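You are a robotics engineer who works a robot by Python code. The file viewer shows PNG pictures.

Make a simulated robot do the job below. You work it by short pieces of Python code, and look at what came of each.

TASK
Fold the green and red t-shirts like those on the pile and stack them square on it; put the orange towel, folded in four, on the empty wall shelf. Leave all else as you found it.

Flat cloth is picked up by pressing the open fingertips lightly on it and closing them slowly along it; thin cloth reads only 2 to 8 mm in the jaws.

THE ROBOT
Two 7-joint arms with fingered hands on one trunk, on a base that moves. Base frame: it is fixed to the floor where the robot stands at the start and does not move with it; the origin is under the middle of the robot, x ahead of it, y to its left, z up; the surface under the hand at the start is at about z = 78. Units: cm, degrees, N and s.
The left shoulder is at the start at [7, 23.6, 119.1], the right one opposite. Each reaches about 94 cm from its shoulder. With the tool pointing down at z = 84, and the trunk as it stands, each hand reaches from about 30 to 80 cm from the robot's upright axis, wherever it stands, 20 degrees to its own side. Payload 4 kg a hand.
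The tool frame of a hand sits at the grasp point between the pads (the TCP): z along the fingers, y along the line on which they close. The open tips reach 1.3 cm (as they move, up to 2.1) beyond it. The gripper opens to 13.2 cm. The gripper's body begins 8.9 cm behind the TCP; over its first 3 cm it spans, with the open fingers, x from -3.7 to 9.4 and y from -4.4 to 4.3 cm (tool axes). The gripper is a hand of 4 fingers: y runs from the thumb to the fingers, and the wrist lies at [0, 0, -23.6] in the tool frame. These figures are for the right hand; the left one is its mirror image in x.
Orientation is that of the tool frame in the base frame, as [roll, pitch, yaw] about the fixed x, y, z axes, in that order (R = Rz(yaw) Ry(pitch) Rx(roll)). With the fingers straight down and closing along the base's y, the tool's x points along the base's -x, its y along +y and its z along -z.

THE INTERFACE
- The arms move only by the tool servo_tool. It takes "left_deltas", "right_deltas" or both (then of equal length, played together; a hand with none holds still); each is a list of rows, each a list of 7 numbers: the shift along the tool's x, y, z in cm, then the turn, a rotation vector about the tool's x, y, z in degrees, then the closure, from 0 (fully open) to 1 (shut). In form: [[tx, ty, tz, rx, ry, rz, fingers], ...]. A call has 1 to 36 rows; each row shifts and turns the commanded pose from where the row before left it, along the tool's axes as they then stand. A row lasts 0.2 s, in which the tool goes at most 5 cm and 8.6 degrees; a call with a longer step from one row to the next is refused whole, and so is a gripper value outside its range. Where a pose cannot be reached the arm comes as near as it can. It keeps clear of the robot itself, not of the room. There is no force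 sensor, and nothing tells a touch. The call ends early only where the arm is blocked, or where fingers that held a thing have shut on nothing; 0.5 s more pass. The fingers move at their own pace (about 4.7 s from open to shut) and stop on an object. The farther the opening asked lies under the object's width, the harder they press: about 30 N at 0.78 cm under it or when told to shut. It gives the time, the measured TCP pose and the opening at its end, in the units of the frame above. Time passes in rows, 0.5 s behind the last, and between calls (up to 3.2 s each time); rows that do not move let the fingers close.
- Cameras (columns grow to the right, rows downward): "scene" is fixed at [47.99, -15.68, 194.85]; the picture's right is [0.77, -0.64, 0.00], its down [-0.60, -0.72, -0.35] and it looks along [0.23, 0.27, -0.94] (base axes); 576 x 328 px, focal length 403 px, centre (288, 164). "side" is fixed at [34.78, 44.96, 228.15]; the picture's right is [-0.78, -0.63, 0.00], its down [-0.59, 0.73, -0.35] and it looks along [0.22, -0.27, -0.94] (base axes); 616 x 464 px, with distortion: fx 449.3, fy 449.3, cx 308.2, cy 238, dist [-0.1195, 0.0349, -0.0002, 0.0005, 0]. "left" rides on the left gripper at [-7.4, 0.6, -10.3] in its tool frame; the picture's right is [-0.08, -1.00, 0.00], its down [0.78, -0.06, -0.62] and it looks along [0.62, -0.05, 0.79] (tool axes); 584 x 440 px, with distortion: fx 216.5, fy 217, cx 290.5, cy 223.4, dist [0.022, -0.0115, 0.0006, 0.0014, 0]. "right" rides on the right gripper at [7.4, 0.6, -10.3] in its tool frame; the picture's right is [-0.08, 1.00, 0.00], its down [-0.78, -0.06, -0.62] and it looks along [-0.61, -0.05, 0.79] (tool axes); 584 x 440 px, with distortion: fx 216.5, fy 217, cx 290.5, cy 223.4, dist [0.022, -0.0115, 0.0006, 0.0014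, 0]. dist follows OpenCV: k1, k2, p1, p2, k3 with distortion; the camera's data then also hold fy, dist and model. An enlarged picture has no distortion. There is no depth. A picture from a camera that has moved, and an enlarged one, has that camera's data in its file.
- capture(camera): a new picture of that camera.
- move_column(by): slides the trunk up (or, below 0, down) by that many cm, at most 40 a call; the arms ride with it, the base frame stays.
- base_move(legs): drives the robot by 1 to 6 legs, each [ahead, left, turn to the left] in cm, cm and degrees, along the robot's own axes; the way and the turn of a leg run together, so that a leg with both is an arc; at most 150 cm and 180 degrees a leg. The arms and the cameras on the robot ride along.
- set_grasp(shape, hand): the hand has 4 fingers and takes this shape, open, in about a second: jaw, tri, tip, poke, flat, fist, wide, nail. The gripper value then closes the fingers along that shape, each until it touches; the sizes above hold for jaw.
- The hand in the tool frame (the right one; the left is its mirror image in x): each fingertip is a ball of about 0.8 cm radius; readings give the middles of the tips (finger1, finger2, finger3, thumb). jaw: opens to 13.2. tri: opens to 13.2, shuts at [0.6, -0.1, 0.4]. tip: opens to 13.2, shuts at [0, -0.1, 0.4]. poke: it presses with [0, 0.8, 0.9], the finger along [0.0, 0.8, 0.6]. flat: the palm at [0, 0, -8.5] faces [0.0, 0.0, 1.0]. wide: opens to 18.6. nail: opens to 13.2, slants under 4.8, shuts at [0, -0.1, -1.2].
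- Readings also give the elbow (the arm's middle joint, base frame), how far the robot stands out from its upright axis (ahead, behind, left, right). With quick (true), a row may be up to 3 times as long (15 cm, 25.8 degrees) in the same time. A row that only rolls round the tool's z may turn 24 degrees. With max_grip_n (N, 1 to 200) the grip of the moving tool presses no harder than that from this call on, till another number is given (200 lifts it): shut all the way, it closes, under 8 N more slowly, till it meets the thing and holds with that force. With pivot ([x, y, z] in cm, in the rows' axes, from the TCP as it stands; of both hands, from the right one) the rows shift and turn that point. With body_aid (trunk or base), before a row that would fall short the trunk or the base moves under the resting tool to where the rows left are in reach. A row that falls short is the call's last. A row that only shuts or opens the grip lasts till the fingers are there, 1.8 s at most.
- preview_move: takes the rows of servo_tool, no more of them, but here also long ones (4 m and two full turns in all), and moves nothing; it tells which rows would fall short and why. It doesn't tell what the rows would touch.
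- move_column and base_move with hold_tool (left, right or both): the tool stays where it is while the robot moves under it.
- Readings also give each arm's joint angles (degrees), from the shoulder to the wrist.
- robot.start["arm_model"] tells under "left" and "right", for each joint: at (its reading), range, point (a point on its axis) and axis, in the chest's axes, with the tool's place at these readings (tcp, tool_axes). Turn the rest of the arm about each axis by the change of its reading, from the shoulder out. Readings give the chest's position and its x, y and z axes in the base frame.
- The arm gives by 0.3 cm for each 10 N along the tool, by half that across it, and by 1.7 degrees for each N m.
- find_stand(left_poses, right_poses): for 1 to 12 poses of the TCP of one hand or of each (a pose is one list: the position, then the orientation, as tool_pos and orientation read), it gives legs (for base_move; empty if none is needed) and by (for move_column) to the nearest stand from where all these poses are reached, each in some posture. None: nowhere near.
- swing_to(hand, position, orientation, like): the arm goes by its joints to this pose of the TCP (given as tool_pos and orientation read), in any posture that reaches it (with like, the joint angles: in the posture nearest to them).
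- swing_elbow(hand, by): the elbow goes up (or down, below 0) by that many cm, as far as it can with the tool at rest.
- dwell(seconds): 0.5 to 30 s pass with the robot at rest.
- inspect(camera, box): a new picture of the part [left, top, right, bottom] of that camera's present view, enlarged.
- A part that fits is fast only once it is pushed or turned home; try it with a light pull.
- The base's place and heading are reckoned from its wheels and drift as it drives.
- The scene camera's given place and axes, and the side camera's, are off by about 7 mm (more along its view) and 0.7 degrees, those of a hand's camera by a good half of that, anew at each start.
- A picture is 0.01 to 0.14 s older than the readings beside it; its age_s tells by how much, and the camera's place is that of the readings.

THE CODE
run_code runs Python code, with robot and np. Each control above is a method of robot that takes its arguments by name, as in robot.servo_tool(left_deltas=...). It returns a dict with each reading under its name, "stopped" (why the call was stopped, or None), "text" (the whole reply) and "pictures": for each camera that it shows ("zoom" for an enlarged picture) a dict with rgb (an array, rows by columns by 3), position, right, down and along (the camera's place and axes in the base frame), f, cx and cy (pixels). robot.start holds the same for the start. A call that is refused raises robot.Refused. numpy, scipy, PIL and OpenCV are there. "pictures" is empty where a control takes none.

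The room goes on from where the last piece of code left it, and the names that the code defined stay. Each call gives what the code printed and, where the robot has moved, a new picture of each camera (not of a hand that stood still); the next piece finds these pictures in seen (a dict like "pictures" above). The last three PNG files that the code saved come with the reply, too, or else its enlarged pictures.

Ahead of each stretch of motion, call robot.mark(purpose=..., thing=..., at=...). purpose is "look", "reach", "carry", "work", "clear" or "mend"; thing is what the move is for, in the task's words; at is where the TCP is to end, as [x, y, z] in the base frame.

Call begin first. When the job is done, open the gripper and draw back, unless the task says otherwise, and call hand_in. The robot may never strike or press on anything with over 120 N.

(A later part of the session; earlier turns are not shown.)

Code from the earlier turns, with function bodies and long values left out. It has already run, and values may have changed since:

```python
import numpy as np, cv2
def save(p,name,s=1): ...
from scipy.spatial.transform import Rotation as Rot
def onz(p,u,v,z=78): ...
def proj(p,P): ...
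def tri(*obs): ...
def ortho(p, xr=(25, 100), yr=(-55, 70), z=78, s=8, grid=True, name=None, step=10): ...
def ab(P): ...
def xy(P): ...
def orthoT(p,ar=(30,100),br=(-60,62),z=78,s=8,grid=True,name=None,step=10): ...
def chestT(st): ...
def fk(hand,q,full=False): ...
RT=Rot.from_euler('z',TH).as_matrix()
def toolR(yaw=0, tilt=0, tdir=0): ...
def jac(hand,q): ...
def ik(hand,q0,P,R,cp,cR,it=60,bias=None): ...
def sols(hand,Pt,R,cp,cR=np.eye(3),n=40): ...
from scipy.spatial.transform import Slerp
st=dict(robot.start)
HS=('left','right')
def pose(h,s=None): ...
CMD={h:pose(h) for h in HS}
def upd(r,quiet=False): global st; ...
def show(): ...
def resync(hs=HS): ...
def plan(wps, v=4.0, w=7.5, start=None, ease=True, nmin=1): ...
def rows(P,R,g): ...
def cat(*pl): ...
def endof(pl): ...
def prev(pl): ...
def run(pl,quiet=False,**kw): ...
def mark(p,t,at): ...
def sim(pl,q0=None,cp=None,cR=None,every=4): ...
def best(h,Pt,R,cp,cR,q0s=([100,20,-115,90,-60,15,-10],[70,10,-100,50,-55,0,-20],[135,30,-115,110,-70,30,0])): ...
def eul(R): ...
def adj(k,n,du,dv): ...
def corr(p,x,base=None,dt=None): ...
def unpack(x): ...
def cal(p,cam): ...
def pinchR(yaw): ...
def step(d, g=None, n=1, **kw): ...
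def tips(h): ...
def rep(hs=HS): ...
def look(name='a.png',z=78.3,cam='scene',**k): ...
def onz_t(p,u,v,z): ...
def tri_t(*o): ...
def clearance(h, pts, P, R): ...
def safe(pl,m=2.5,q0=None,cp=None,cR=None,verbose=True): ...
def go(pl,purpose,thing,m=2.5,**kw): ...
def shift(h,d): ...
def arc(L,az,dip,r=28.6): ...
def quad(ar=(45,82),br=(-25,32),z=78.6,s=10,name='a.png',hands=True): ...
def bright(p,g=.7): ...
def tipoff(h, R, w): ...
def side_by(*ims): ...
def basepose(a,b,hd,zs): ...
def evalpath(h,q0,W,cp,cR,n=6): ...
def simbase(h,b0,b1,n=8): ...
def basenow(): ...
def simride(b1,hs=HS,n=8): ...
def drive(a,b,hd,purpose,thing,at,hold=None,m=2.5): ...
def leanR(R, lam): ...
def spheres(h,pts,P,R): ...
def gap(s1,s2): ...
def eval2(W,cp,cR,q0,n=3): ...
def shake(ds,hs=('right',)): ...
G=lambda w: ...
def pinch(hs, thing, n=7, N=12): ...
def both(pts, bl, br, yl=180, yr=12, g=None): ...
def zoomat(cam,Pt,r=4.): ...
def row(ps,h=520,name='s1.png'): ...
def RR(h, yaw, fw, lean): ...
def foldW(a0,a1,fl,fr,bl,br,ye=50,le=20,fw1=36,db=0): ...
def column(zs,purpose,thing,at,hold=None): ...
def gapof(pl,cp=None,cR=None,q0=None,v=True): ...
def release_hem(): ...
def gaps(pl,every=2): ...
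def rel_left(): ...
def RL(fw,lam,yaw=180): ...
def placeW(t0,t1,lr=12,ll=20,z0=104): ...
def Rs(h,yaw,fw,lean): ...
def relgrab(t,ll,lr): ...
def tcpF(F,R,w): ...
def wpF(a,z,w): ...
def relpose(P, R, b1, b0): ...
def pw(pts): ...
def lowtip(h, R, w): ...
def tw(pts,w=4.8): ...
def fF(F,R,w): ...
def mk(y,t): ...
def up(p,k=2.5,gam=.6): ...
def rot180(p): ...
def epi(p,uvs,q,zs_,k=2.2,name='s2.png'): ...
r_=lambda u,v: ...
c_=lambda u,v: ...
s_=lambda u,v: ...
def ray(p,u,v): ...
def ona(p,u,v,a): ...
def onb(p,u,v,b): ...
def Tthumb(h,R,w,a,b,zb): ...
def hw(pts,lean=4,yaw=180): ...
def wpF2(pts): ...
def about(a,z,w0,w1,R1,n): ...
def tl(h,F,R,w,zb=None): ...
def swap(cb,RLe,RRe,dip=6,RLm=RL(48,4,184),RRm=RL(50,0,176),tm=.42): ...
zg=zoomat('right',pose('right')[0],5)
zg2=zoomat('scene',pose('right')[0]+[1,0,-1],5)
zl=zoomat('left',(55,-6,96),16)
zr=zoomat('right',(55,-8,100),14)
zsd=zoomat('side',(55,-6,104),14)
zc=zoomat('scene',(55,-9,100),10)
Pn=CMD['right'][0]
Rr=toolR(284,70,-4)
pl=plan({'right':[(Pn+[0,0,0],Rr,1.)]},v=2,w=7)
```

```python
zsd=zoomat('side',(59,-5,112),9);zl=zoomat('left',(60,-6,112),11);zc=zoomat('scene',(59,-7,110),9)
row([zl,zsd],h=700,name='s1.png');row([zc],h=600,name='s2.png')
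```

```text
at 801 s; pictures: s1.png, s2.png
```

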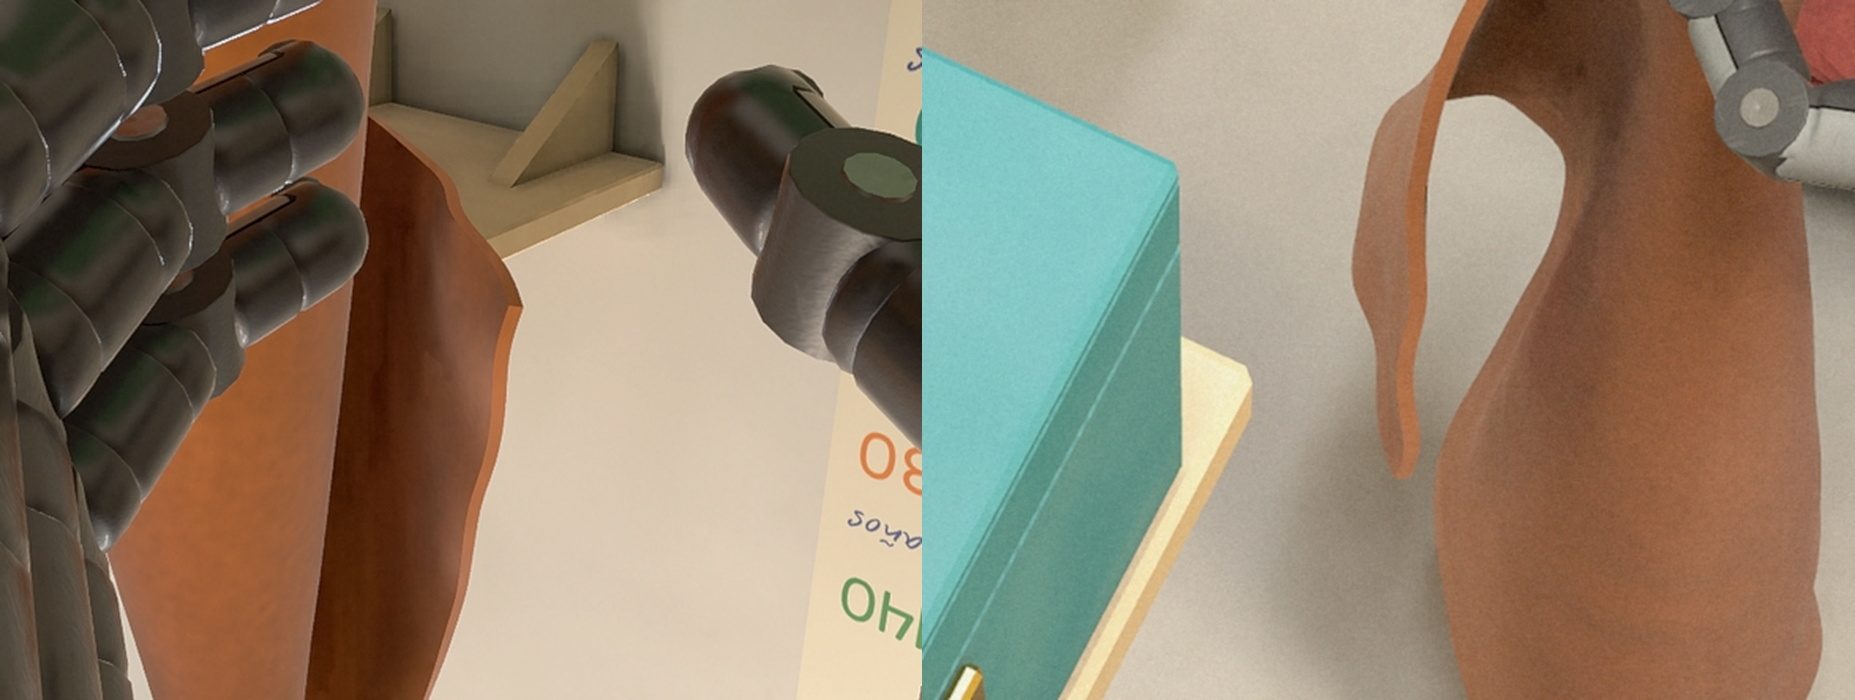

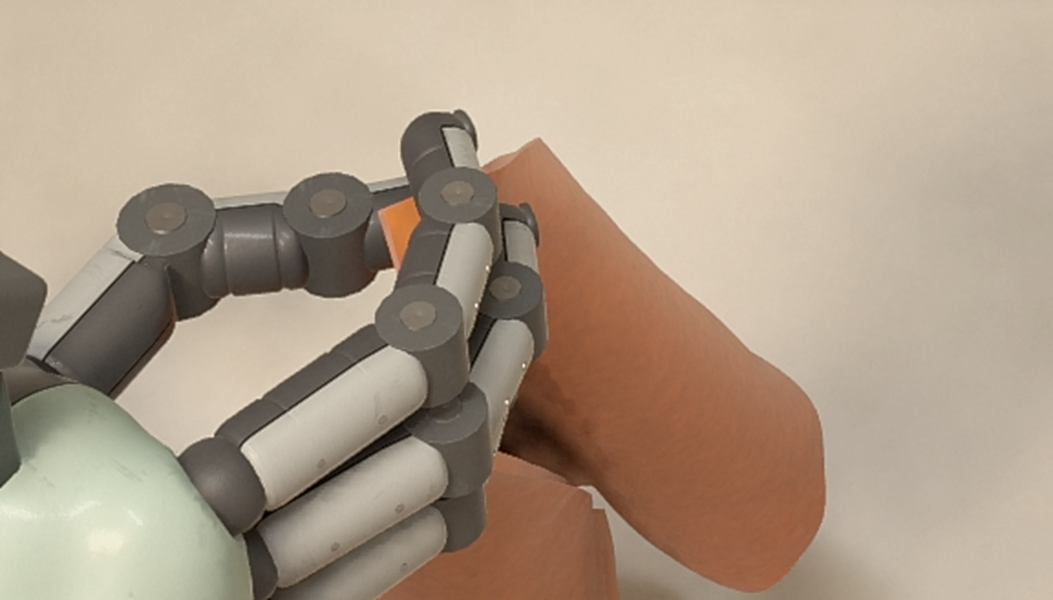

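```python
kl=700/443;ks_=700/462
D_,e=tri_t((zl,517/kl,307/kl),(zsd,481/ks_,474/ks_));print(D_,e,np.linalg.norm(D_-pose('right')[0]))
print('edge pt',tri_t((zl,447/kl,180/kl),(zsd,432/ks_,280/ks_)))
Rd=toolR(207,72,-62);zd=(RT.T@Rd)[:,2]
Td=D_+[.55,-1.2,2.0]
p1=plan({'left':[(Td-5.5*zd,Rd,G(4)),(Td,Rd,G(3))],'right':[(None,None,1.)]*2},v=2.5);gapof(p1);safe(p1);prev(p1)
def seq(b0=-10,an=40,W=23.5):
    S_=[(0,125,(270,70,0),(100,35,-45)),(0,121,(270,70,0),(95,35,-45)),(12,108,(270,70,0),(92,30,-45)),(26,96,(262,68,0),(90,25,-30)),(20,92,(230,64,0),(90,20,-10)),(10,87,(200,60,0),(90,20,20)),(2,81.5,(182,58,0),(90,20,40))]
    return {'right':[((an,b0+db,z),toolR(*r),1.) for db,z,r,l in S_],'left':[((an+W,b0+db,z),toolR(*l),1.) for db,z,r,l in S_]}
p2=plan(seq(),v=3,start=endof(p1));p=cat(p1,p2);gapof(p);safe(p);prev(p)
```

```text
[ 57.9   -2.86 108.89] [0.37, 0.37] 26.630159593964134
edge pt (array([ 61.56,  -8.11, 107.18]), [0.05, 0.05])
gap between arms 17.6 row 9
left least room 5.5 leftwall row 2 ikerr 0.0 elbow b 43..51 end q [  92.   33. -103.   90.   -6.    5.   -1.] el [ 26.  43. 126.]
right least room 17.3 rightwall row 1 ikerr 0.0 elbow b -32..-32 end q [ 149.   24. -121.  113.  -64.  -23. -110.] el [ 13. -32. 153.]
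10 rows: every row is in reach
gap between arms 3.5 row 48
left least room 5.5 leftwall row 2 ikerr 7.1 elbow b 12..51 end q [  86.  -23. -147.   32.  -40.   20. -105.] el [ 26.  12. 122.]
right least room 6.2 table row 52 ikerr 3.6 elbow b -34..-4 end q [  87.   -4. -147.  111.  -84.  -72.   53.] el [ 30. -16. 121.]
52 rows: left hand would fall short: row 33, 34, 35, 36 (row 33: joint 2, 3 at its end (1 is at the shoulder); short by 2.0 cm and 2.0 degrees; no clear posture reaches the last pose from here; it does with the base 7.1 cm ahead and -7.1 to the left and the trunk moved by -15.0; with body_aid the robot looks for a place from which the rows are in reach) | right hand would fall short: row 17, 18, 19, 20, 21, 22, 23, 24, 25, 26, 27, 28, 29, 30, 31, 32, 33, 34, 35, 36 (row 17: joint 4, 5 at its end (1 is at the shoulder); short by 1.5 cm and 1.0 degrees; another posture of the arm reaches the last pose; with body_aid the robot looks for a place from which the rows are in reach)
at 801 s; pictures: scene, side
```

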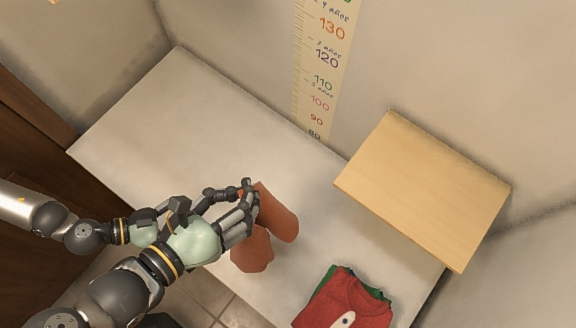

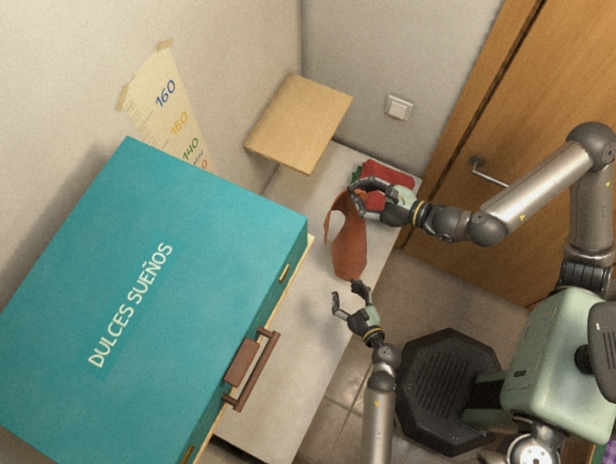

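```python
import itertools,time
def seqW(b0,an=40.2,W=24.3,yl=95):
    S_=[(-3,125,(262,62,0),(yl+10,35,-60)),(0,120,(262,62,0),(yl+5,35,-60)),(12,108,(262,62,0),(yl,30,-60)),(26,96,(255,62,0),(yl,25,-50)),(20,92,(230,60,0),(yl,20,-40)),(10,87,(200,58,0),(yl,15,-20)),(2,81.5,(182,55,0),(yl,12,0))]
    return {'right':[((an,b0+db,z),toolR(*r)) for db,z,r,l in S_],'left':[((an+W,b0+db,z),toolR(*l)) for db,z,r,l in S_]}
q0={'left':np.array([125,25,-105,95,-60,0,-60.]),'right':np.array([135,20,-115,105,-65,-20,-90.])}
res=[];t0=time.time()
for ba,bb,hd,b0 in itertools.product((-18,-12,-6),(8,18),(-20,-32,-45),(-14,-4,6)):
    cp,cR=basepose(ba,bb,hd,126);o=eval2(seqW(b0),cp,cR,q0,n=2)
    res.append((round(o[1],2),round(o[0][0],1),o[0][1],round(o[2],1),(ba,bb,hd,b0),o[3]['left'].round(0),o[3]['right'].round(0)))
res.sort(key=lambda r:(r[0]>.1,-min(r[1],r[3],8) if r[0]<=.1 else r[0]))
for r_ in res[:14]: print(r_)
print(time.time()-t0)
```

```text
(np.float64(0.02), np.float64(6.2), 'table', np.float64(14.4), (-12, 8, -32, -14), array([  82.,   -0., -140.,   19.,  -54.,   31., -104.]), array([  83.,    7., -134.,  100.,    1.,  -54.,  -63.]))
(np.float64(0.02), np.float64(6.2), 'table', np.float64(14.3), (-12, 8, -45, -14), array([  93.,   29., -134.,   56.,  -52.,   13.,  -96.]), array([  45.,    9.,  -91.,   90.,    1.,  -46., -123.]))
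(np.float64(0.02), np.float64(6.2), 'table', np.float64(13.7), (-6, 8, -45, -14), array([  97.,   33., -133.,   73.,  -52.,    4.,  -87.]), array([  71.,    8., -124.,  101.,    7.,  -52.,  -89.]))
(np.float64(0.02), np.float64(6.2), 'table', np.float64(17.5), (-6, 18, -45, -14), array([  89.,   16., -130.,   47.,  -56.,   14.,  -90.]), array([  91.,    2., -147.,  100.,   15.,  -43.,  -66.]))
(np.float64(0.02), np.float64(4.9), 'highshelf', np.float64(14.4), (-12, 18, -32, -4), array([  82.,   -0., -140.,   19.,  -54.,   31., -104.]), array([  83.,    7., -134.,  100.,    1.,  -54.,  -63.]))
(np.float64(0.02), np.float64(4.2), 'highshelf', np.float64(14.3), (-12, 18, -45, -4), array([  93.,   29., -134.,   56.,  -52.,   13.,  -96.]), array([  45.,    9.,  -91.,   90.,    1.,  -46., -123.]))
(np.float64(0.02), np.float64(1.8), 'leftwall', np.float64(13.7), (-6, 18, -45, -4), array([  97.,   33., -133.,   73.,  -52.,    4.,  -87.]), array([  71.,    8., -124.,  101.,    7.,  -52.,  -89.]))
(np.float64(0.27), np.float64(6.2), 'table', np.float64(17.5), (-12, 18, -45, -14), array([  79.,    4., -147.,   12.,  -51.,   39.,  -96.]), array([  79.,    7., -128.,   88.,    3.,  -35.,  -78.]))
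(np.float64(1.26), np.float64(4.4), 'highshelf', np.float64(12.0), (-6, 8, -32, -4), array([  95.,   29., -129.,   74.,  -53.,    2.,  -95.]), array([  59.,    9., -120.,  105.,   26.,  -68., -109.]))
(np.float64(1.26), np.float64(-4.1), 'leftwall', np.float64(12.0), (-6, 18, -32, 6), array([  95.,   29., -129.,   74.,  -53.,    2.,  -95.]), array([  59.,    9., -120.,  105.,   26.,  -68., -109.]))
(np.float64(1.27), np.float64(6.2), 'table', np.float64(14.2), (-6, 8, -32, -14), array([  90.,   12., -128.,   53.,  -56.,   10.,  -95.]), array([  90.,    1., -147.,  110.,    7.,  -63.,  -53.]))
(np.float64(1.27), np.float64(1.9), 'leftwall', np.float64(14.2), (-6, 18, -32, -4), array([  90.,   12., -128.,   53.,  -56.,   10.,  -95.]), array([  90.,    1., -147.,  110.,    7.,  -63.,  -53.]))
(np.float64(1.32), np.float64(5.4), 'highshelf', np.float64(11.1), (-12, 8, -20, -4), array([  83.,   -4., -138.,   23.,  -53.,   29., -111.]), array([  76.,    9., -126.,  104.,  -10.,  -69.,  -56.]))
(np.float64(1.32), np.float64(1.0), 'leftwall', np.float64(11.1), (-12, 18, -20, 6), array([  83.,   -4., -138.,   23.,  -53.,   29., -111.]), array([  76.,    9., -126.,  104.,  -10.,  -69.,  -56.]))
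4.368244409561157
at 801 s; pictures: none, as the robot has not moved
```

```python
pl=plan({'left':[((52,5.5,108),toolR(218,70,-50),G(4)),(Td-5.5*zd,Rd,G(4))]},v=2.5)
r=go(pl,'reach','orange towel',m=4)
zl=zoomat('left',D_+[0,-1,1],7);zsd=zoomat('side',D_+[0,1,1],6);zr=zoomat('right',D_,7);zc=zoomat('scene',D_,7)
row([zl,zsd],h=660,name='s1.png');row([zc,zr],h=600,name='s2.png')
```

```text
left least room 4.7 leftwall row 4 ikerr 0.0 elbow b 48..52 end q [  95.   41. -104.   98.   -7.    6.   -1.] el [ 23.  48. 128.]
8 rows: every row is in reach
left P [ 56.11   0.54 112.53] cmd [ 56.     0.56 112.59] z [ 0.45 -0.84 -0.31] y [-0.88 -0.47 -0.02] w 3.89 q [  95.   41. -104.   98.   -7.    6.   -1.] el [ 23.  48. 128.]
right P [ 54.64  -9.53 134.44] cmd [ 54.57  -9.52 134.49] z [ 0.94 -0.07 -0.34] y [ 0.04 -0.96  0.29] w 0.02 q [ 150.   25. -121.  114.  -64.  -23. -109.] el [ 13. -32. 153.]
t 802.6 chest [-11.92, 1.05, 125.9] base [-12.14, 1.2, 12.3] out [72.0, 29.0, 52.0, 43.0]
at 804 s; pictures: scene, left, side, s1.png, s2.png
```

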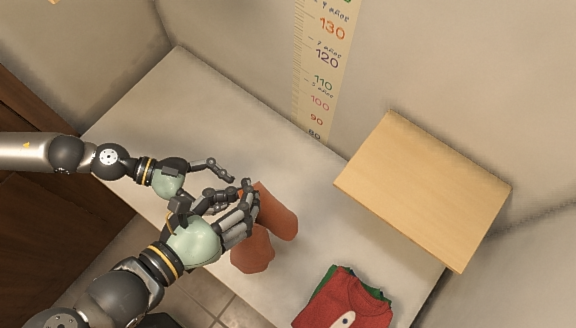

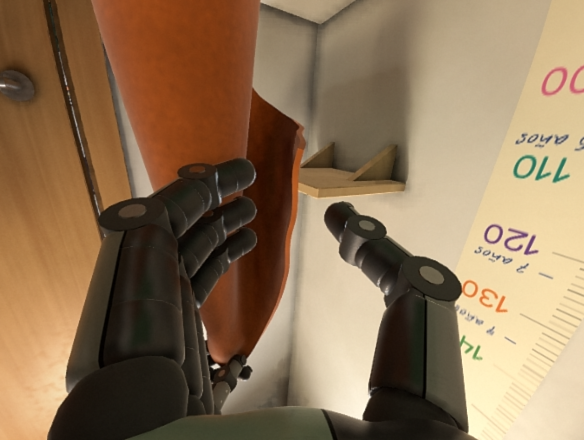

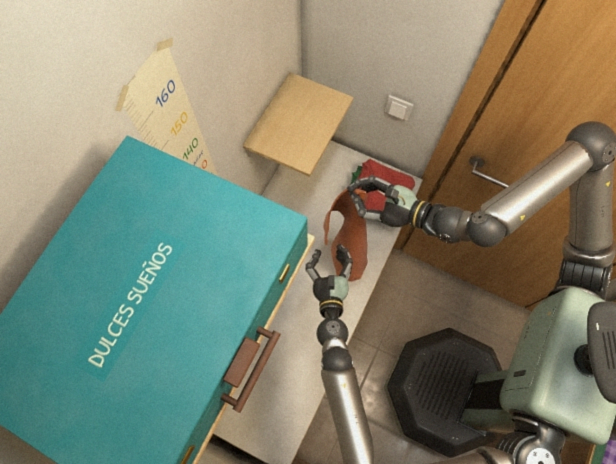

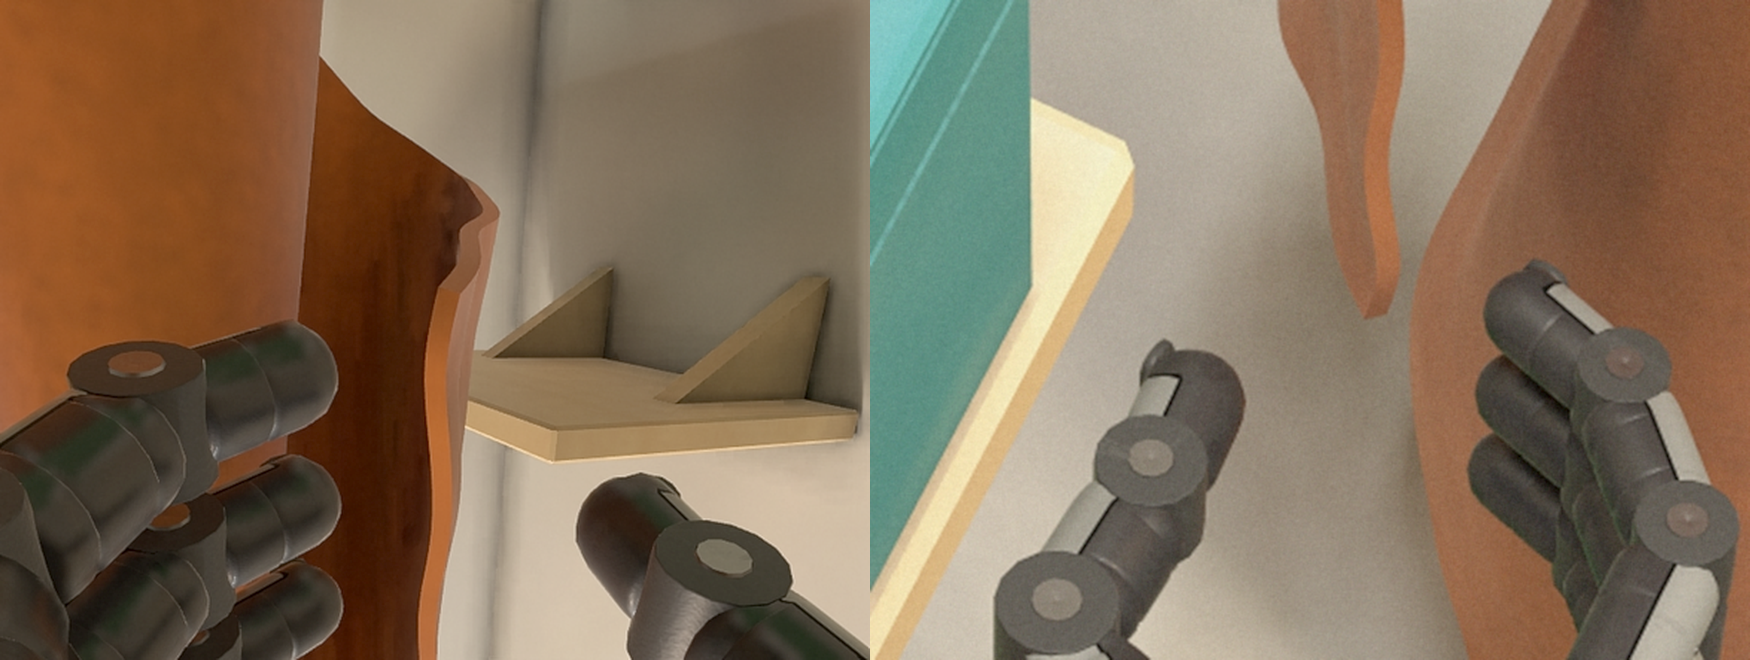

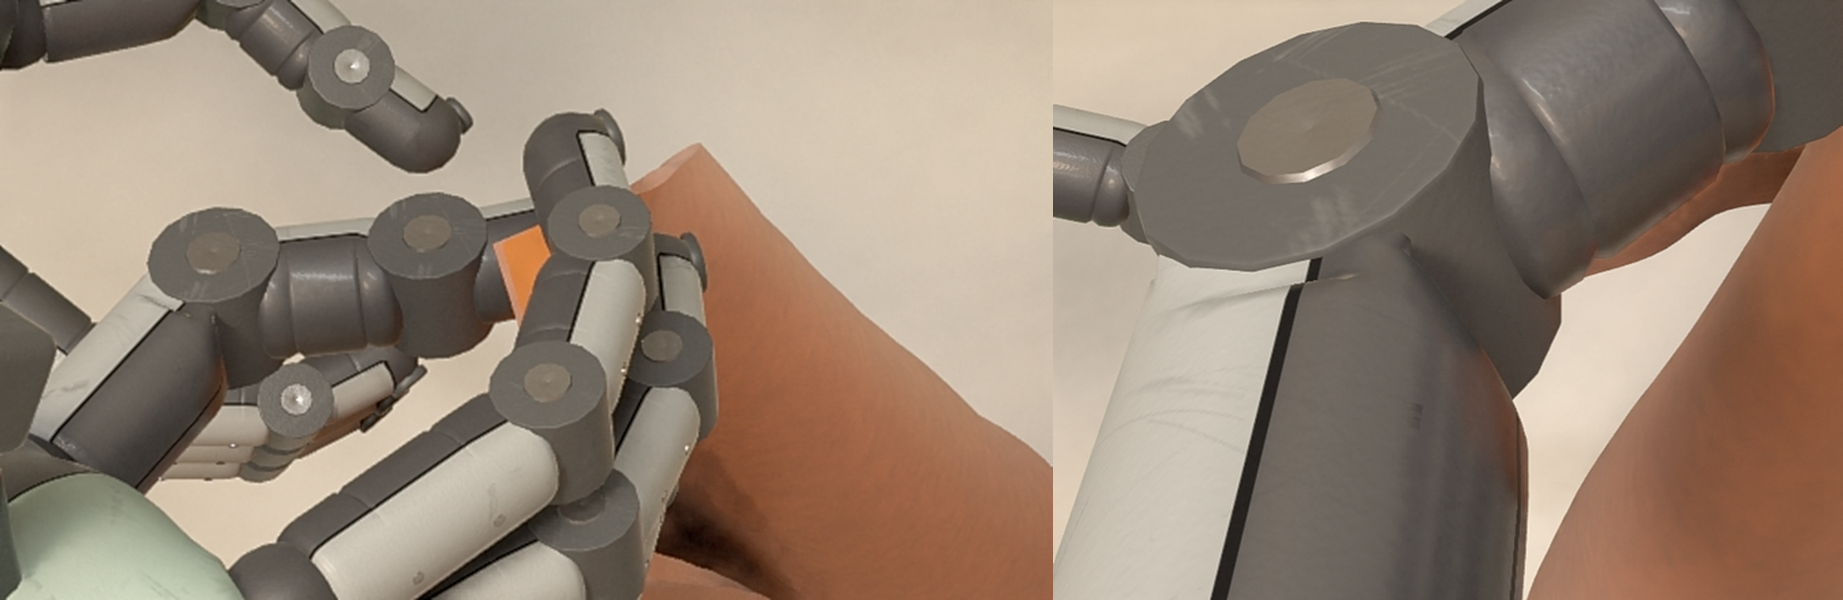

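```python
kl=660/443;ks_=660/462;P,R=pose('left');M=RT.T@R
for n,obs in (('D',((zl,449/kl,288/kl),(zsd,(1376-870)/ks_,314/ks_))),('thumb',((zl,622/kl,520/kl),(zsd,(1200-870)/ks_,392/ks_))),('top finger',((zl,305/kl,600/kl),(zsd,(1525-870)/ks_,310/ks_))),('low finger',((zl,290/kl,372/kl),(zsd,(1508-870)/ks_,472/ks_)))):
    X,e=tri_t(*obs);print(n,X.round(2),e,(M.T@(X-P)).round(2))
print(st['left_fingertips'],M.round(2))
```

```text
D [ 57.41  -2.9  109.02] [0.26, 0.26] [-2.2   0.51  4.55]
thumb [ 59.02   1.03 112.67] [0.22, 0.22] [ 0.37 -2.81  0.85]
top finger [ 54.38  -2.28 114.83] [0.13, 0.13] [2.75 2.81 0.89]
low finger [ 53.78  -0.96 110.3 ] [0.13, 0.13] [-2.    2.8   0.91]
[[-2.35, 2.78, 0.55], [-0.05, 2.71, 0.48], [2.26, 2.8, 0.5], [-0.01, -2.97, 0.41]] [[ 0.13 -0.88  0.45]
 [-0.28 -0.47 -0.84]
 [ 0.95 -0.02 -0.31]]
at 804 s; pictures: none, as the robot has not moved
```

```python
P0=CMD['left'][0].copy();Td=P0+M@np.array([-.55,.1,5.4])
pl=plan({'left':[(P0+M@np.array([-.4,.1,2.7]),Rd,G(3.2)),(Td,Rd,G(2.6))]},v=1.5)
r=go(pl,'reach','orange towel',m=4,quiet=True)
pinch({'left':np.array([0,0,0.])},'orange towel',n=5,N=14)
row([zoomat('left',Td,6),zoomat('side',Td,6)],h=660)
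b0=basenow()
for b1 in ((-10,10,-42),(-10,8,-40),(-9,7,-42)):
    print(b1);simbase('left',b0,np.array([*b1,125.9]));simbase('right',b0,np.array([*b1,125.9]))
```

```text
left least room 9.5 leftwall row 1 ikerr 0.0 elbow b 43..47 end q [  92.   33. -104.   90.   -5.    5.   -1.] el [ 26.  43. 126.]
5 rows: every row is in reach
left [ 58.41  -3.92 110.33] cmd [ 58.25  -3.87 110.4 ] ori [-176.7, -72.0, -53.4] w 0.14 tipz [0.3  0.62 0.29 0.24] chest 125.94
(-10, 10, -42)
left held: room 7.7 knob1 err 0.0 [  96.   95. -109.  124.   -7.  -11.   -5.] [ 34.  48. 125.]
right held: room 18.1 rightwall err 0.0 [ 137.   -8. -108.   84.  -37.  -14. -131.] [  2. -23. 150.]
(-10, 8, -40)
left held: room 8.0 knob1 err 0.0 [  96.   94. -109.  124.   -7.   -9.   -6.] [ 33.  48. 125.]
right held: room 18.0 rightwall err 0.0 [ 138.   -8. -107.   85.  -39.  -15. -129.] [  3. -24. 151.]
(-9, 7, -42)
left held: room 7.7 knob1 err 0.0 [  97.  101. -109.  127.   -8.   -8.   -7.] [ 33.  48. 125.]
right held: room 18.0 rightwall err 0.0 [ 139.  -10. -106.   85.  -39.  -15. -127.] [  3. -24. 151.]
at 810 s; pictures: scene, left, side, s1.png
```

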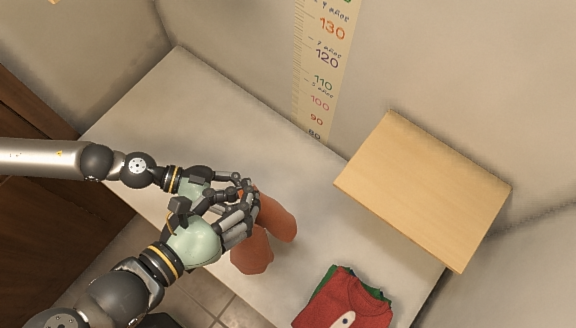

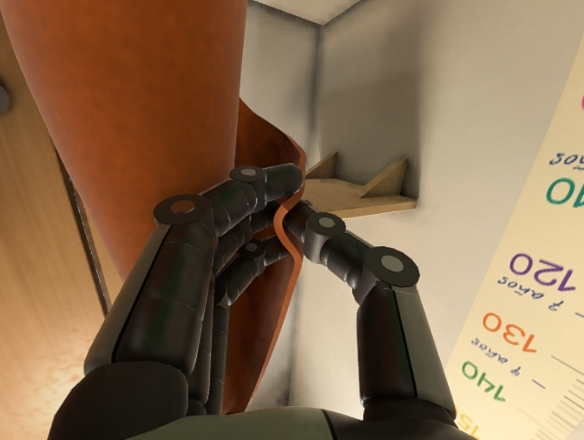

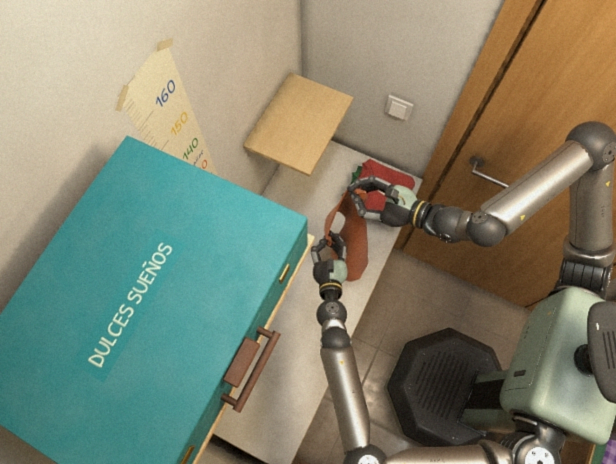

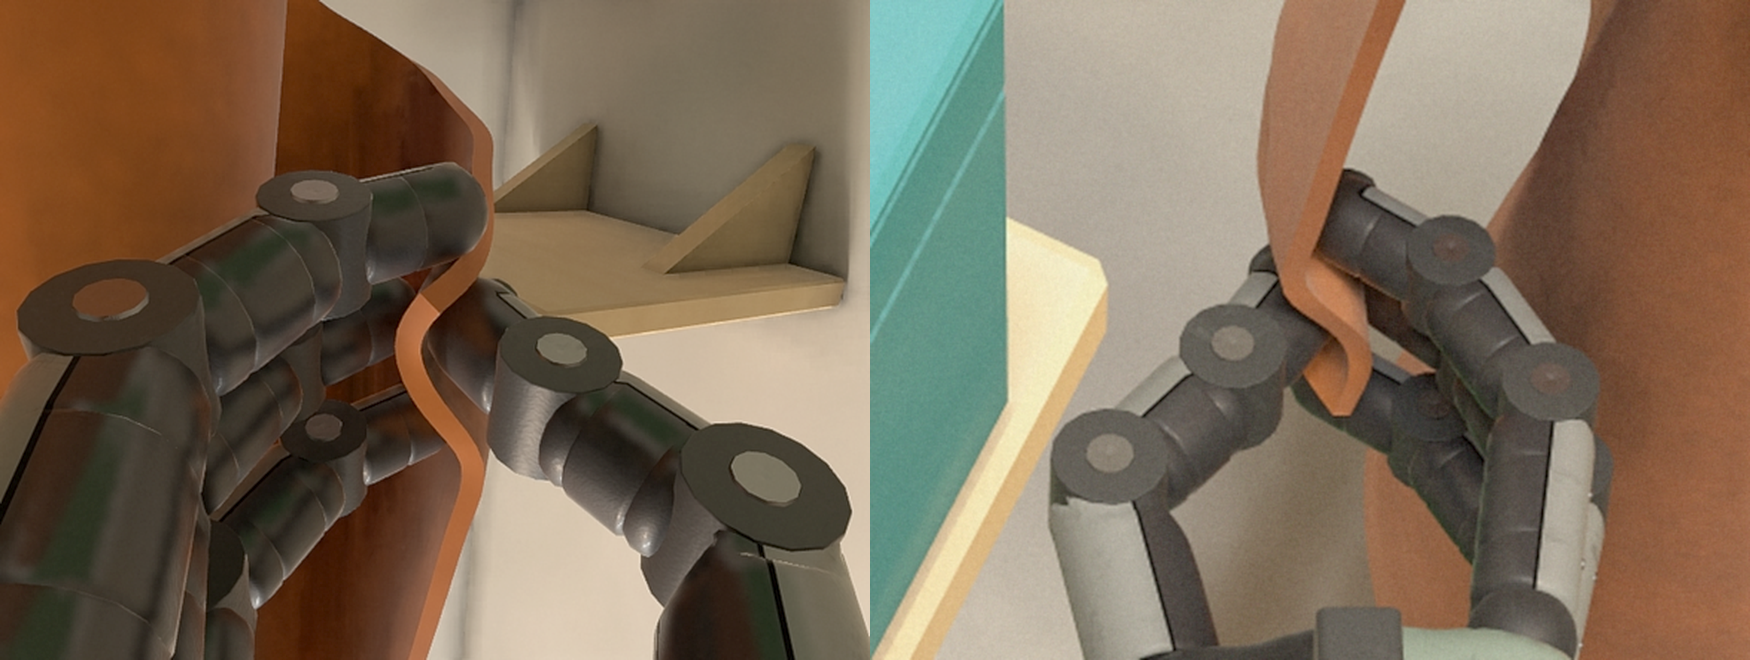

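```python
ok=drive(-10,9,-42,'work','orange towel',pose('left')[0],hold='both');show()
PL,RL0=CMD['left'];PR,RR0=CMD['right']
def spread(bb=-13,an=40.2,Wd=24.8,z=128,RLe=toolR(105,35,-60),RRe=toolR(262,62,0)):
    c0=(PL+PR)/2;d0=PL-PR;c1=np.array([an+Wd/2,bb,z]);d1=np.array([Wd,0,0.])
    sl=Slerp([0,1],Rot.from_matrix([RL0,RLe]));sr=Slerp([0,1],Rot.from_matrix([RR0,RRe]));W={'left':[],'right':[]}
    u0=d0/np.linalg.norm(d0);u1=d1/Wd;om=np.arccos(u0@u1)
    for t in np.linspace(0,1,8)[1:]:
        d=(np.sin((1-t)*om)*u0+np.sin(t*om)*u1)/np.sin(om);L=Wd-1.3*np.sin(np.pi*t);c=c0*(1-t)+c1*t+[0,0,2*np.sin(np.pi*t)]
        W['left'].append((c+d*L/2,sl(t).as_matrix(),1.));W['right'].append((c-d*L/2,sr(t).as_matrix(),1.))
    return plan(W,v=3,w=7)
p1=spread()
Wq=seqW(-10,W=24.8);p2=plan({h:[(P,R,1.) for P,R in Wq[h][1:]] for h in HS},v=3,start=endof(p1))
p=cat(p1,p2);gapof(p);safe(p);prev(p);sim(p,every=5)
```

```text
left held: room 7.8 knob1 err 0.0 [  96.   96. -109.  125.   -7.  -10.   -6.] [ 34.  48. 125.]
right held: room 18.1 rightwall err 0.0 [ 137.   -9. -107.   83.  -37.  -14. -130.] [  2. -23. 150.]
base [-10.03   8.47 -42.7  125.96]
left P [ 58.35  -4.6  110.33] cmd [ 58.35  -4.6  110.33] z [ 0.44 -0.84 -0.31] y [-0.89 -0.46 -0.01] w 0.09 q [  98.   97. -109.  125.   -8.   -9.   -6.] el [ 34.  48. 125.]
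right P [ 54.55 -10.22 134.4 ] cmd [ 54.55 -10.22 134.4 ] z [ 0.93 -0.07 -0.35] y [ 0.03 -0.96  0.29] w 0.02 q [ 138.   -8. -107.   83.  -37.  -14. -130.] el [  1. -23. 151.]
t 817.3 chest [-11.39, 6.55, 125.96] base [-11.56, 6.22, -30.8] out [63.0, 29.0, 66.0, 30.0]
gap between arms 11.9 row 31
left least room 3.3 highshelf row 16 ikerr 0.0 elbow b 14..47 end q [  90.   34. -123.   62.  -58.    3. -101.] el [ 45.  14. 124.]
right least room 6.2 table row 44 ikerr 0.1 elbow b -33..-19 end q [  35.   10.  -85.   95.    9.  -50. -137.] el [ -8. -29.  98.]
44 rows: right hand would fall short: row 24, 25, 26, 27, 28 (row 24: the arm would meet the robot's body; short by 0.4 cm and 0.0 degrees; another posture of the arm reaches the last pose; with body_aid the robot looks for a place from which the rows are in reach)
left 5 [ 62.  -7. 116.] q [105.  88. -98. 112. -34.   5. -24.] el [ 38.  44. 127.] wr [ 52.  19. 130.] err 0.0
left 10 [ 64.  -9. 121.] q [116.  71. -95.  94. -59.  13. -54.] el [ 42.  36. 132.] wr [ 55.  13. 142.] err 0.0
left 15 [ 65. -12. 126.] q [ 126.   52. -101.   76.  -74.   15.  -85.] el [ 43.  27. 139.] wr [ 55.   4. 151.] err 0.0
left 20 [ 65. -11. 121.] q [ 125.   56. -104.   84.  -72.   10.  -95.] el [ 43.  29. 138.] wr [ 55.   5. 147.] err 0.0
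left 25 [ 65.  -1. 110.] q [ 121.   72. -109.   95.  -69.    7. -106.] el [ 42.  37. 132.] wr [ 56.  13. 137.] err 0.0
left 30 [ 65.  12. 100.] q [ 118.   89. -114.   99.  -67.    2. -121.] el [ 37.  44. 126.] wr [ 57.  24. 128.] err 0.0
left 35 [65. 12. 93.] q [ 111.   84. -120.   98.  -60.   -4. -119.] el [ 39.  42. 127.] wr [ 57.  21. 122.] err 0.0
left 40 [65.  0. 87.] q [ 100.   56. -122.   85.  -57.   -4. -103.] el [ 45.  27. 128.] wr [ 58.   4. 118.] err 0.0
left 44 [65. -8. 82.] q [  90.   34. -123.   62.  -58.    3. -101.] el [ 45.  14. 124.] wr [ 58.  -8. 112.] err 0.0
right 5 [ 49. -11. 135.] q [ 140.   -0. -103.   93.  -41.  -13. -123.] el [ -2. -26. 152.] wr [ 21. -10. 149.] err 0.0
right 10 [ 44. -12. 134.] q [ 140.    7. -100.  104.  -44.  -13. -114.] el [ -5. -30. 152.] wr [ 17. -12. 149.] err 0.0
right 15 [ 41. -13. 130.] q [ 137.   11. -100.  113.  -45.  -16. -106.] el [ -6. -32. 151.] wr [ 14. -13. 146.] err 0.0
right 20 [ 40. -11. 121.] q [ 131.    6. -104.  118.  -43.  -28. -100.] el [ -2. -32. 148.] wr [ 15. -12. 139.] err 0.0
right 25 [ 40.  -1. 110.] q [ 124.  -15. -106.  114.  -51.  -42.  -84.] el [  7. -23. 144.] wr [ 17.  -1. 129.] err 0.0
right 30 [ 40.  12. 100.] q [  67.  -23.  -94.   97.  -50.  -78. -130.] el [ 11. -20. 114.] wr [ 20.   6. 116.] err 0.0
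right 35 [40. 12. 93.] q [  56.  -18. -108.   94.   12.  -75. -165.] el [  7. -21. 107.] wr [ 17.   5. 104.] err 0.0
right 40 [40.  0. 87.] q [  45.    1. -100.   98.   20.  -61. -150.] el [ -2. -28. 101.] wr [15. -5. 98.] err 0.0
right 44 [40. -8. 82.] q [  35.   10.  -85.   95.    9.  -50. -137.] el [ -8. -29.  98.] wr [ 14. -12.  94.] err 0.0
at 818 s; pictures: scene, right, left, side
```

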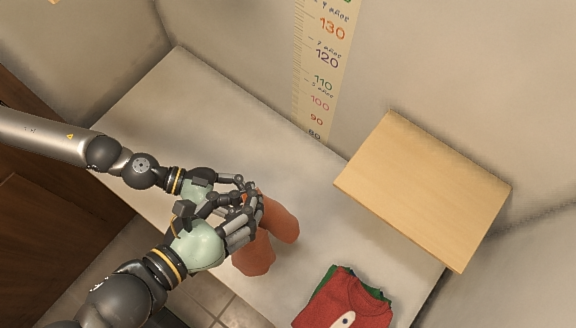

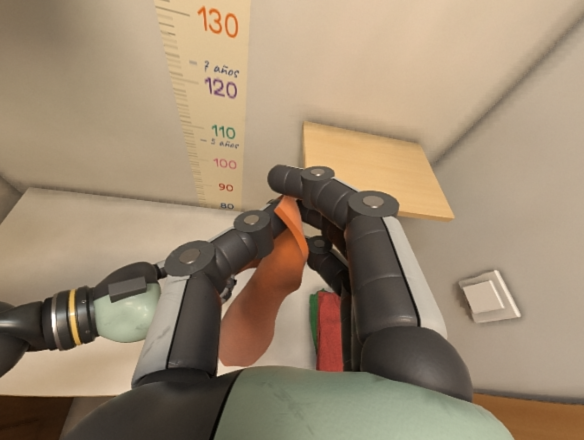

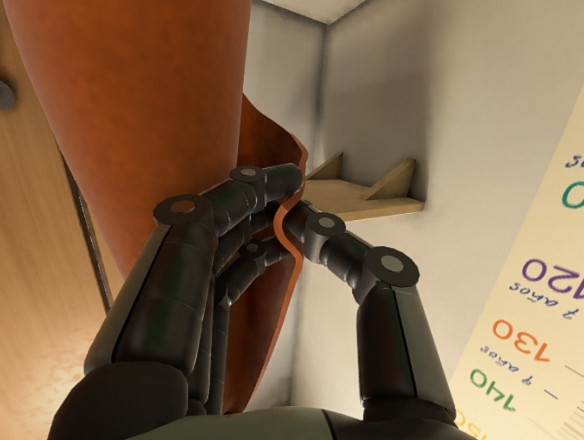

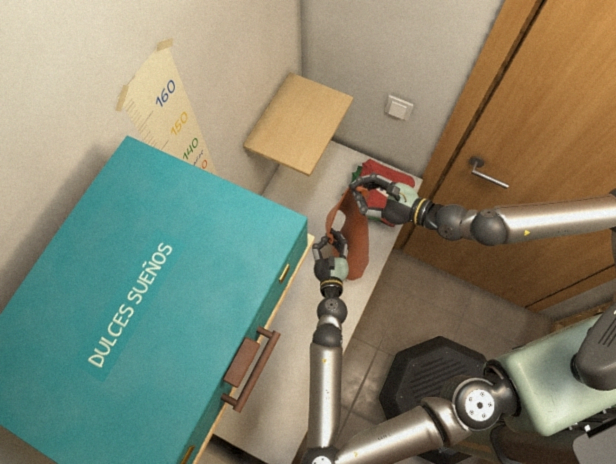

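```python
p1=spread(bb=-15,z=126.5,RLe=toolR(105,35,-60),RRe=toolR(262,64,8));gapof(p1)
r=go(p1,'work','orange towel',m=4)
row([zoomat('scene',(52,-15,105),20),zoomat('side',(52,-15,105),26)],h=600,name='s2.png')
row([robot.capture(camera=h)['pictures'][h] for h in HS],h=660)
```

```text
gap between arms 15.2 row 8
left least room 5.2 highshelf row 15 ikerr 0.0 elbow b 23..47 end q [ 128.   45. -106.   72.  -74.   15.  -92.] el [ 42.  23. 141.]
right least room 11.3 rightwall row 17 ikerr 0.0 elbow b -38..-24 end q [ 129.   20. -103.  117.  -33.  -18. -112.] el [ -8. -38. 147.]
17 rows: every row is in reach
left P [ 64.92 -14.94 126.59] cmd [ 65.  -15.  126.5] z [ 0.29 -0.5  -0.82] y [-0.17  0.82 -0.55] w 0.0 q [ 130.   46. -108.   73.  -73.   16.  -91.] el [ 42.  24. 142.]
right P [ 40.26 -15.07 126.45] cmd [ 40.2 -15.  126.5] z [ 0.89  0.13 -0.43] y [ 0.02 -0.97 -0.25] w 0.0 q [ 129.   20. -103.  117.  -33.  -18. -112.] el [ -8. -38. 147.]
t 822.4 chest [-11.42, 6.34, 125.92] base [-11.56, 6.22, -30.8] out [74.0, 29.0, 54.0, 39.0]
at 824 s; pictures: scene, right, left, side, s2.png, s1.png
```

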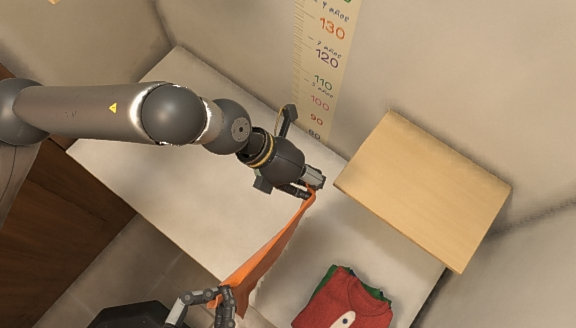

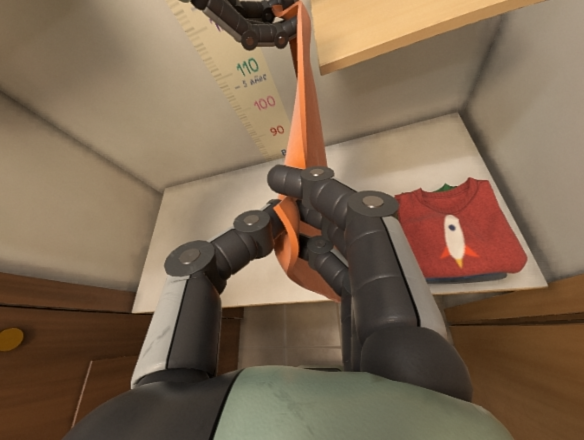

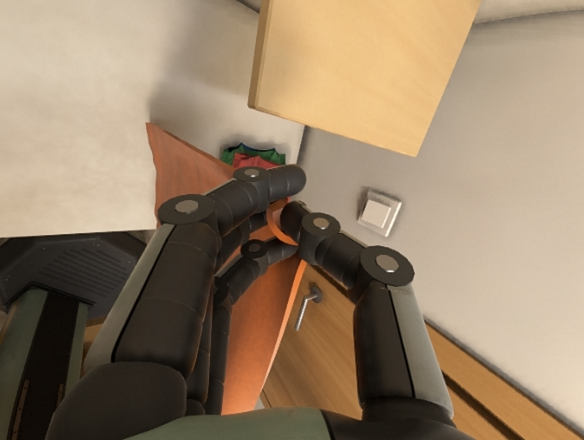

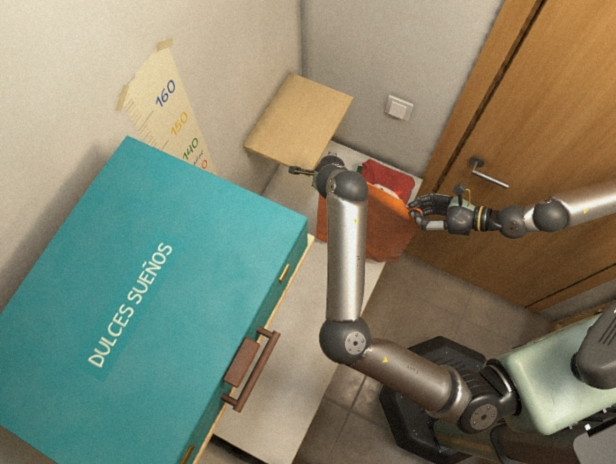

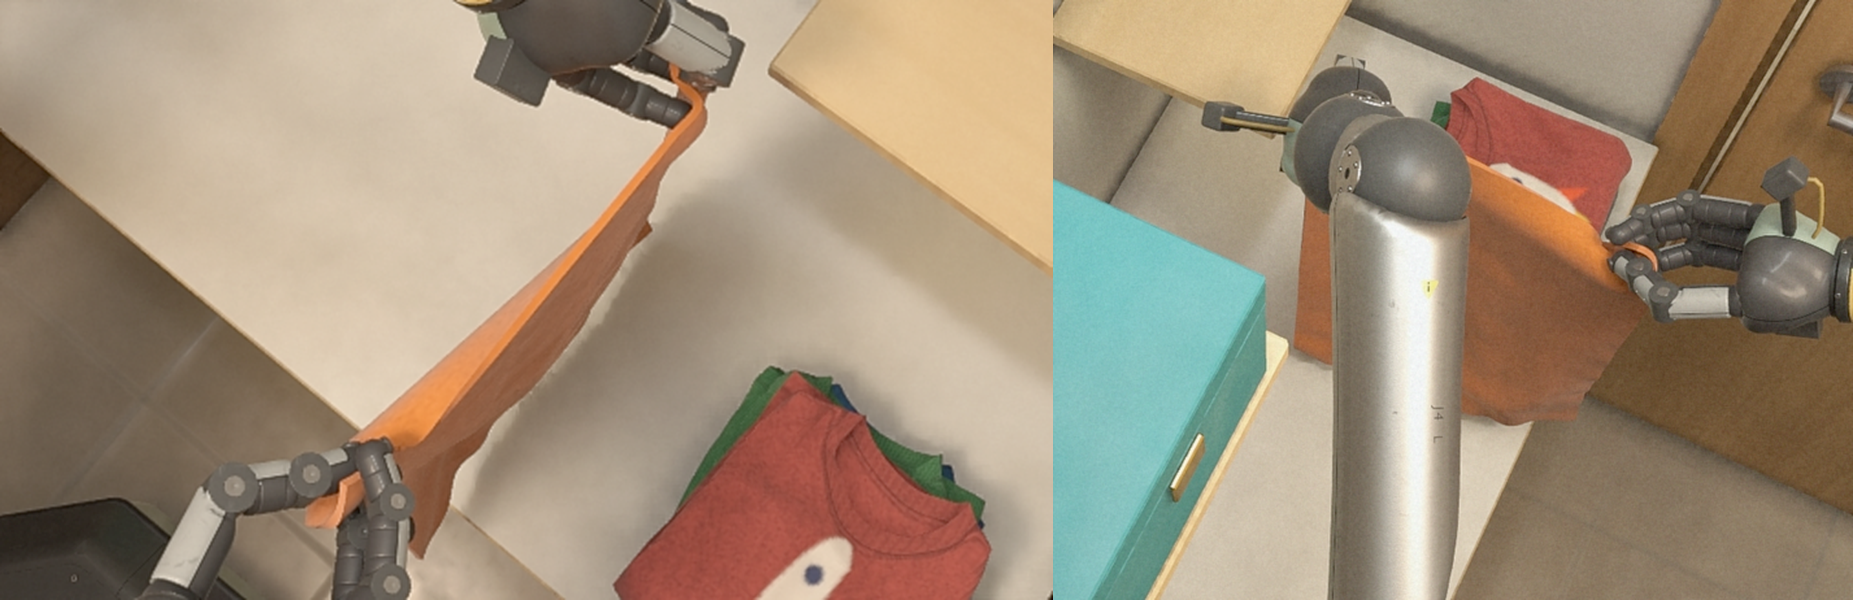

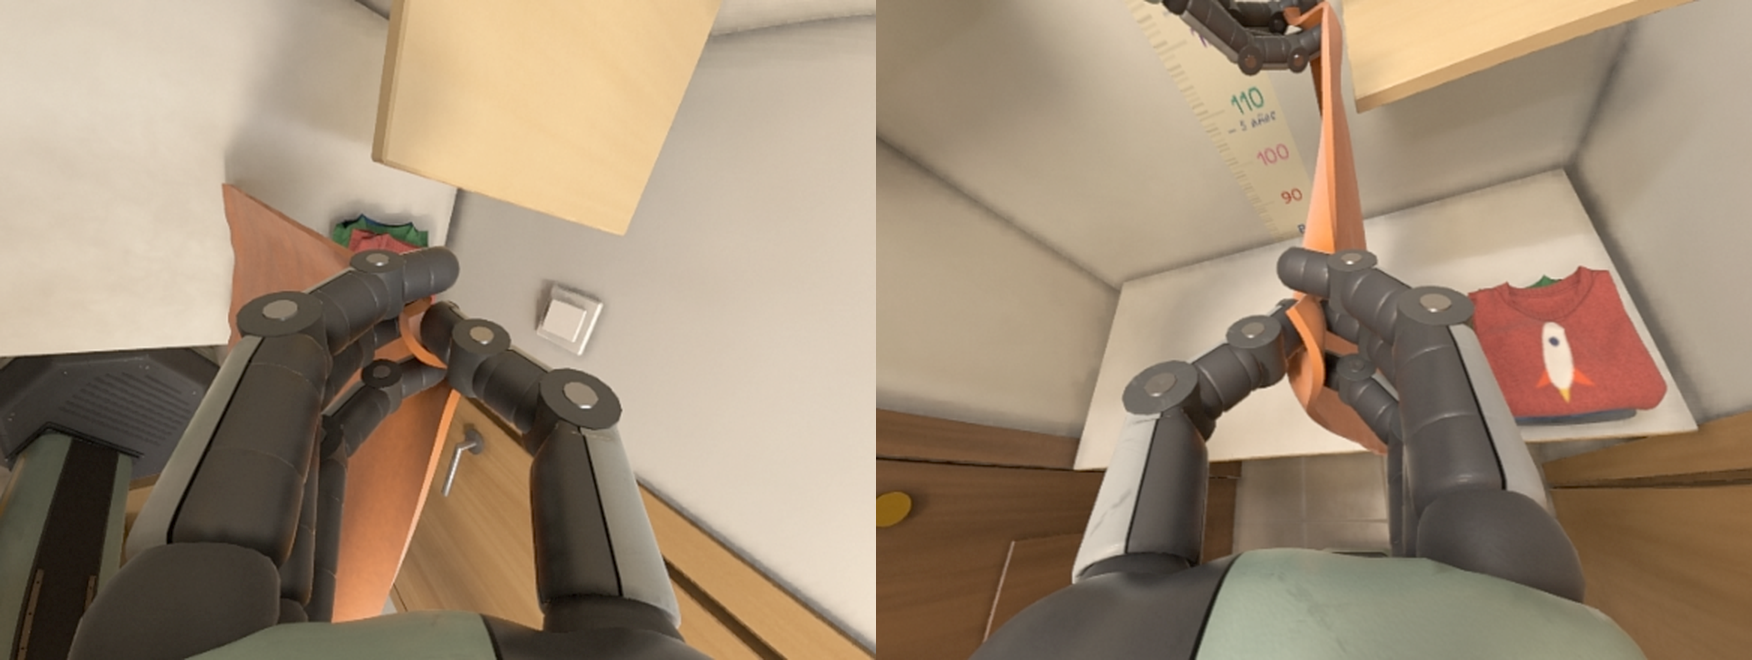

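```python
zc=zoomat('scene',(52,-15,105),20);zsd=zoomat('side',(52,-15,105),26);pl_=cal(robot.capture(camera='left')['pictures']['left'],'left')
row([zc,zsd],h=600,name='s2.png');kc=600/328;ks_=600/zsd['rgb'].shape[0]
print('C1',tri_t((zc,420/kc,558/kc),(zsd,524/ks_,420/ks_)))
print('B',tri_t((zc,652/kc,230/kc),(zsd,242/ks_,348/ks_)),tri_t((zc,652/kc,230/kc),(pl_,224/1.5,184/1.5)))
print('A',tri_t((zc,307/kc,522/kc),(zsd,603/ks_,255/ks_)))
row([zoomat('left',pose('left')[0],5),zoomat('right',pose('right')[0],5)],h=600,name='s1.png')
```

```text
C1 (array([ 37.13, -16.62,  87.76]), [0.02, 0.02])
B (array([ 66.79, -14.41,  77.16]), [0.12, 0.12]) (array([ 65.72, -13.48,  79.24]), [1.38, 1.38])
A (array([ 38.24, -15.32, 128.58]), [0.44, 0.44])
at 825 s; pictures: s2.png, s1.png
```

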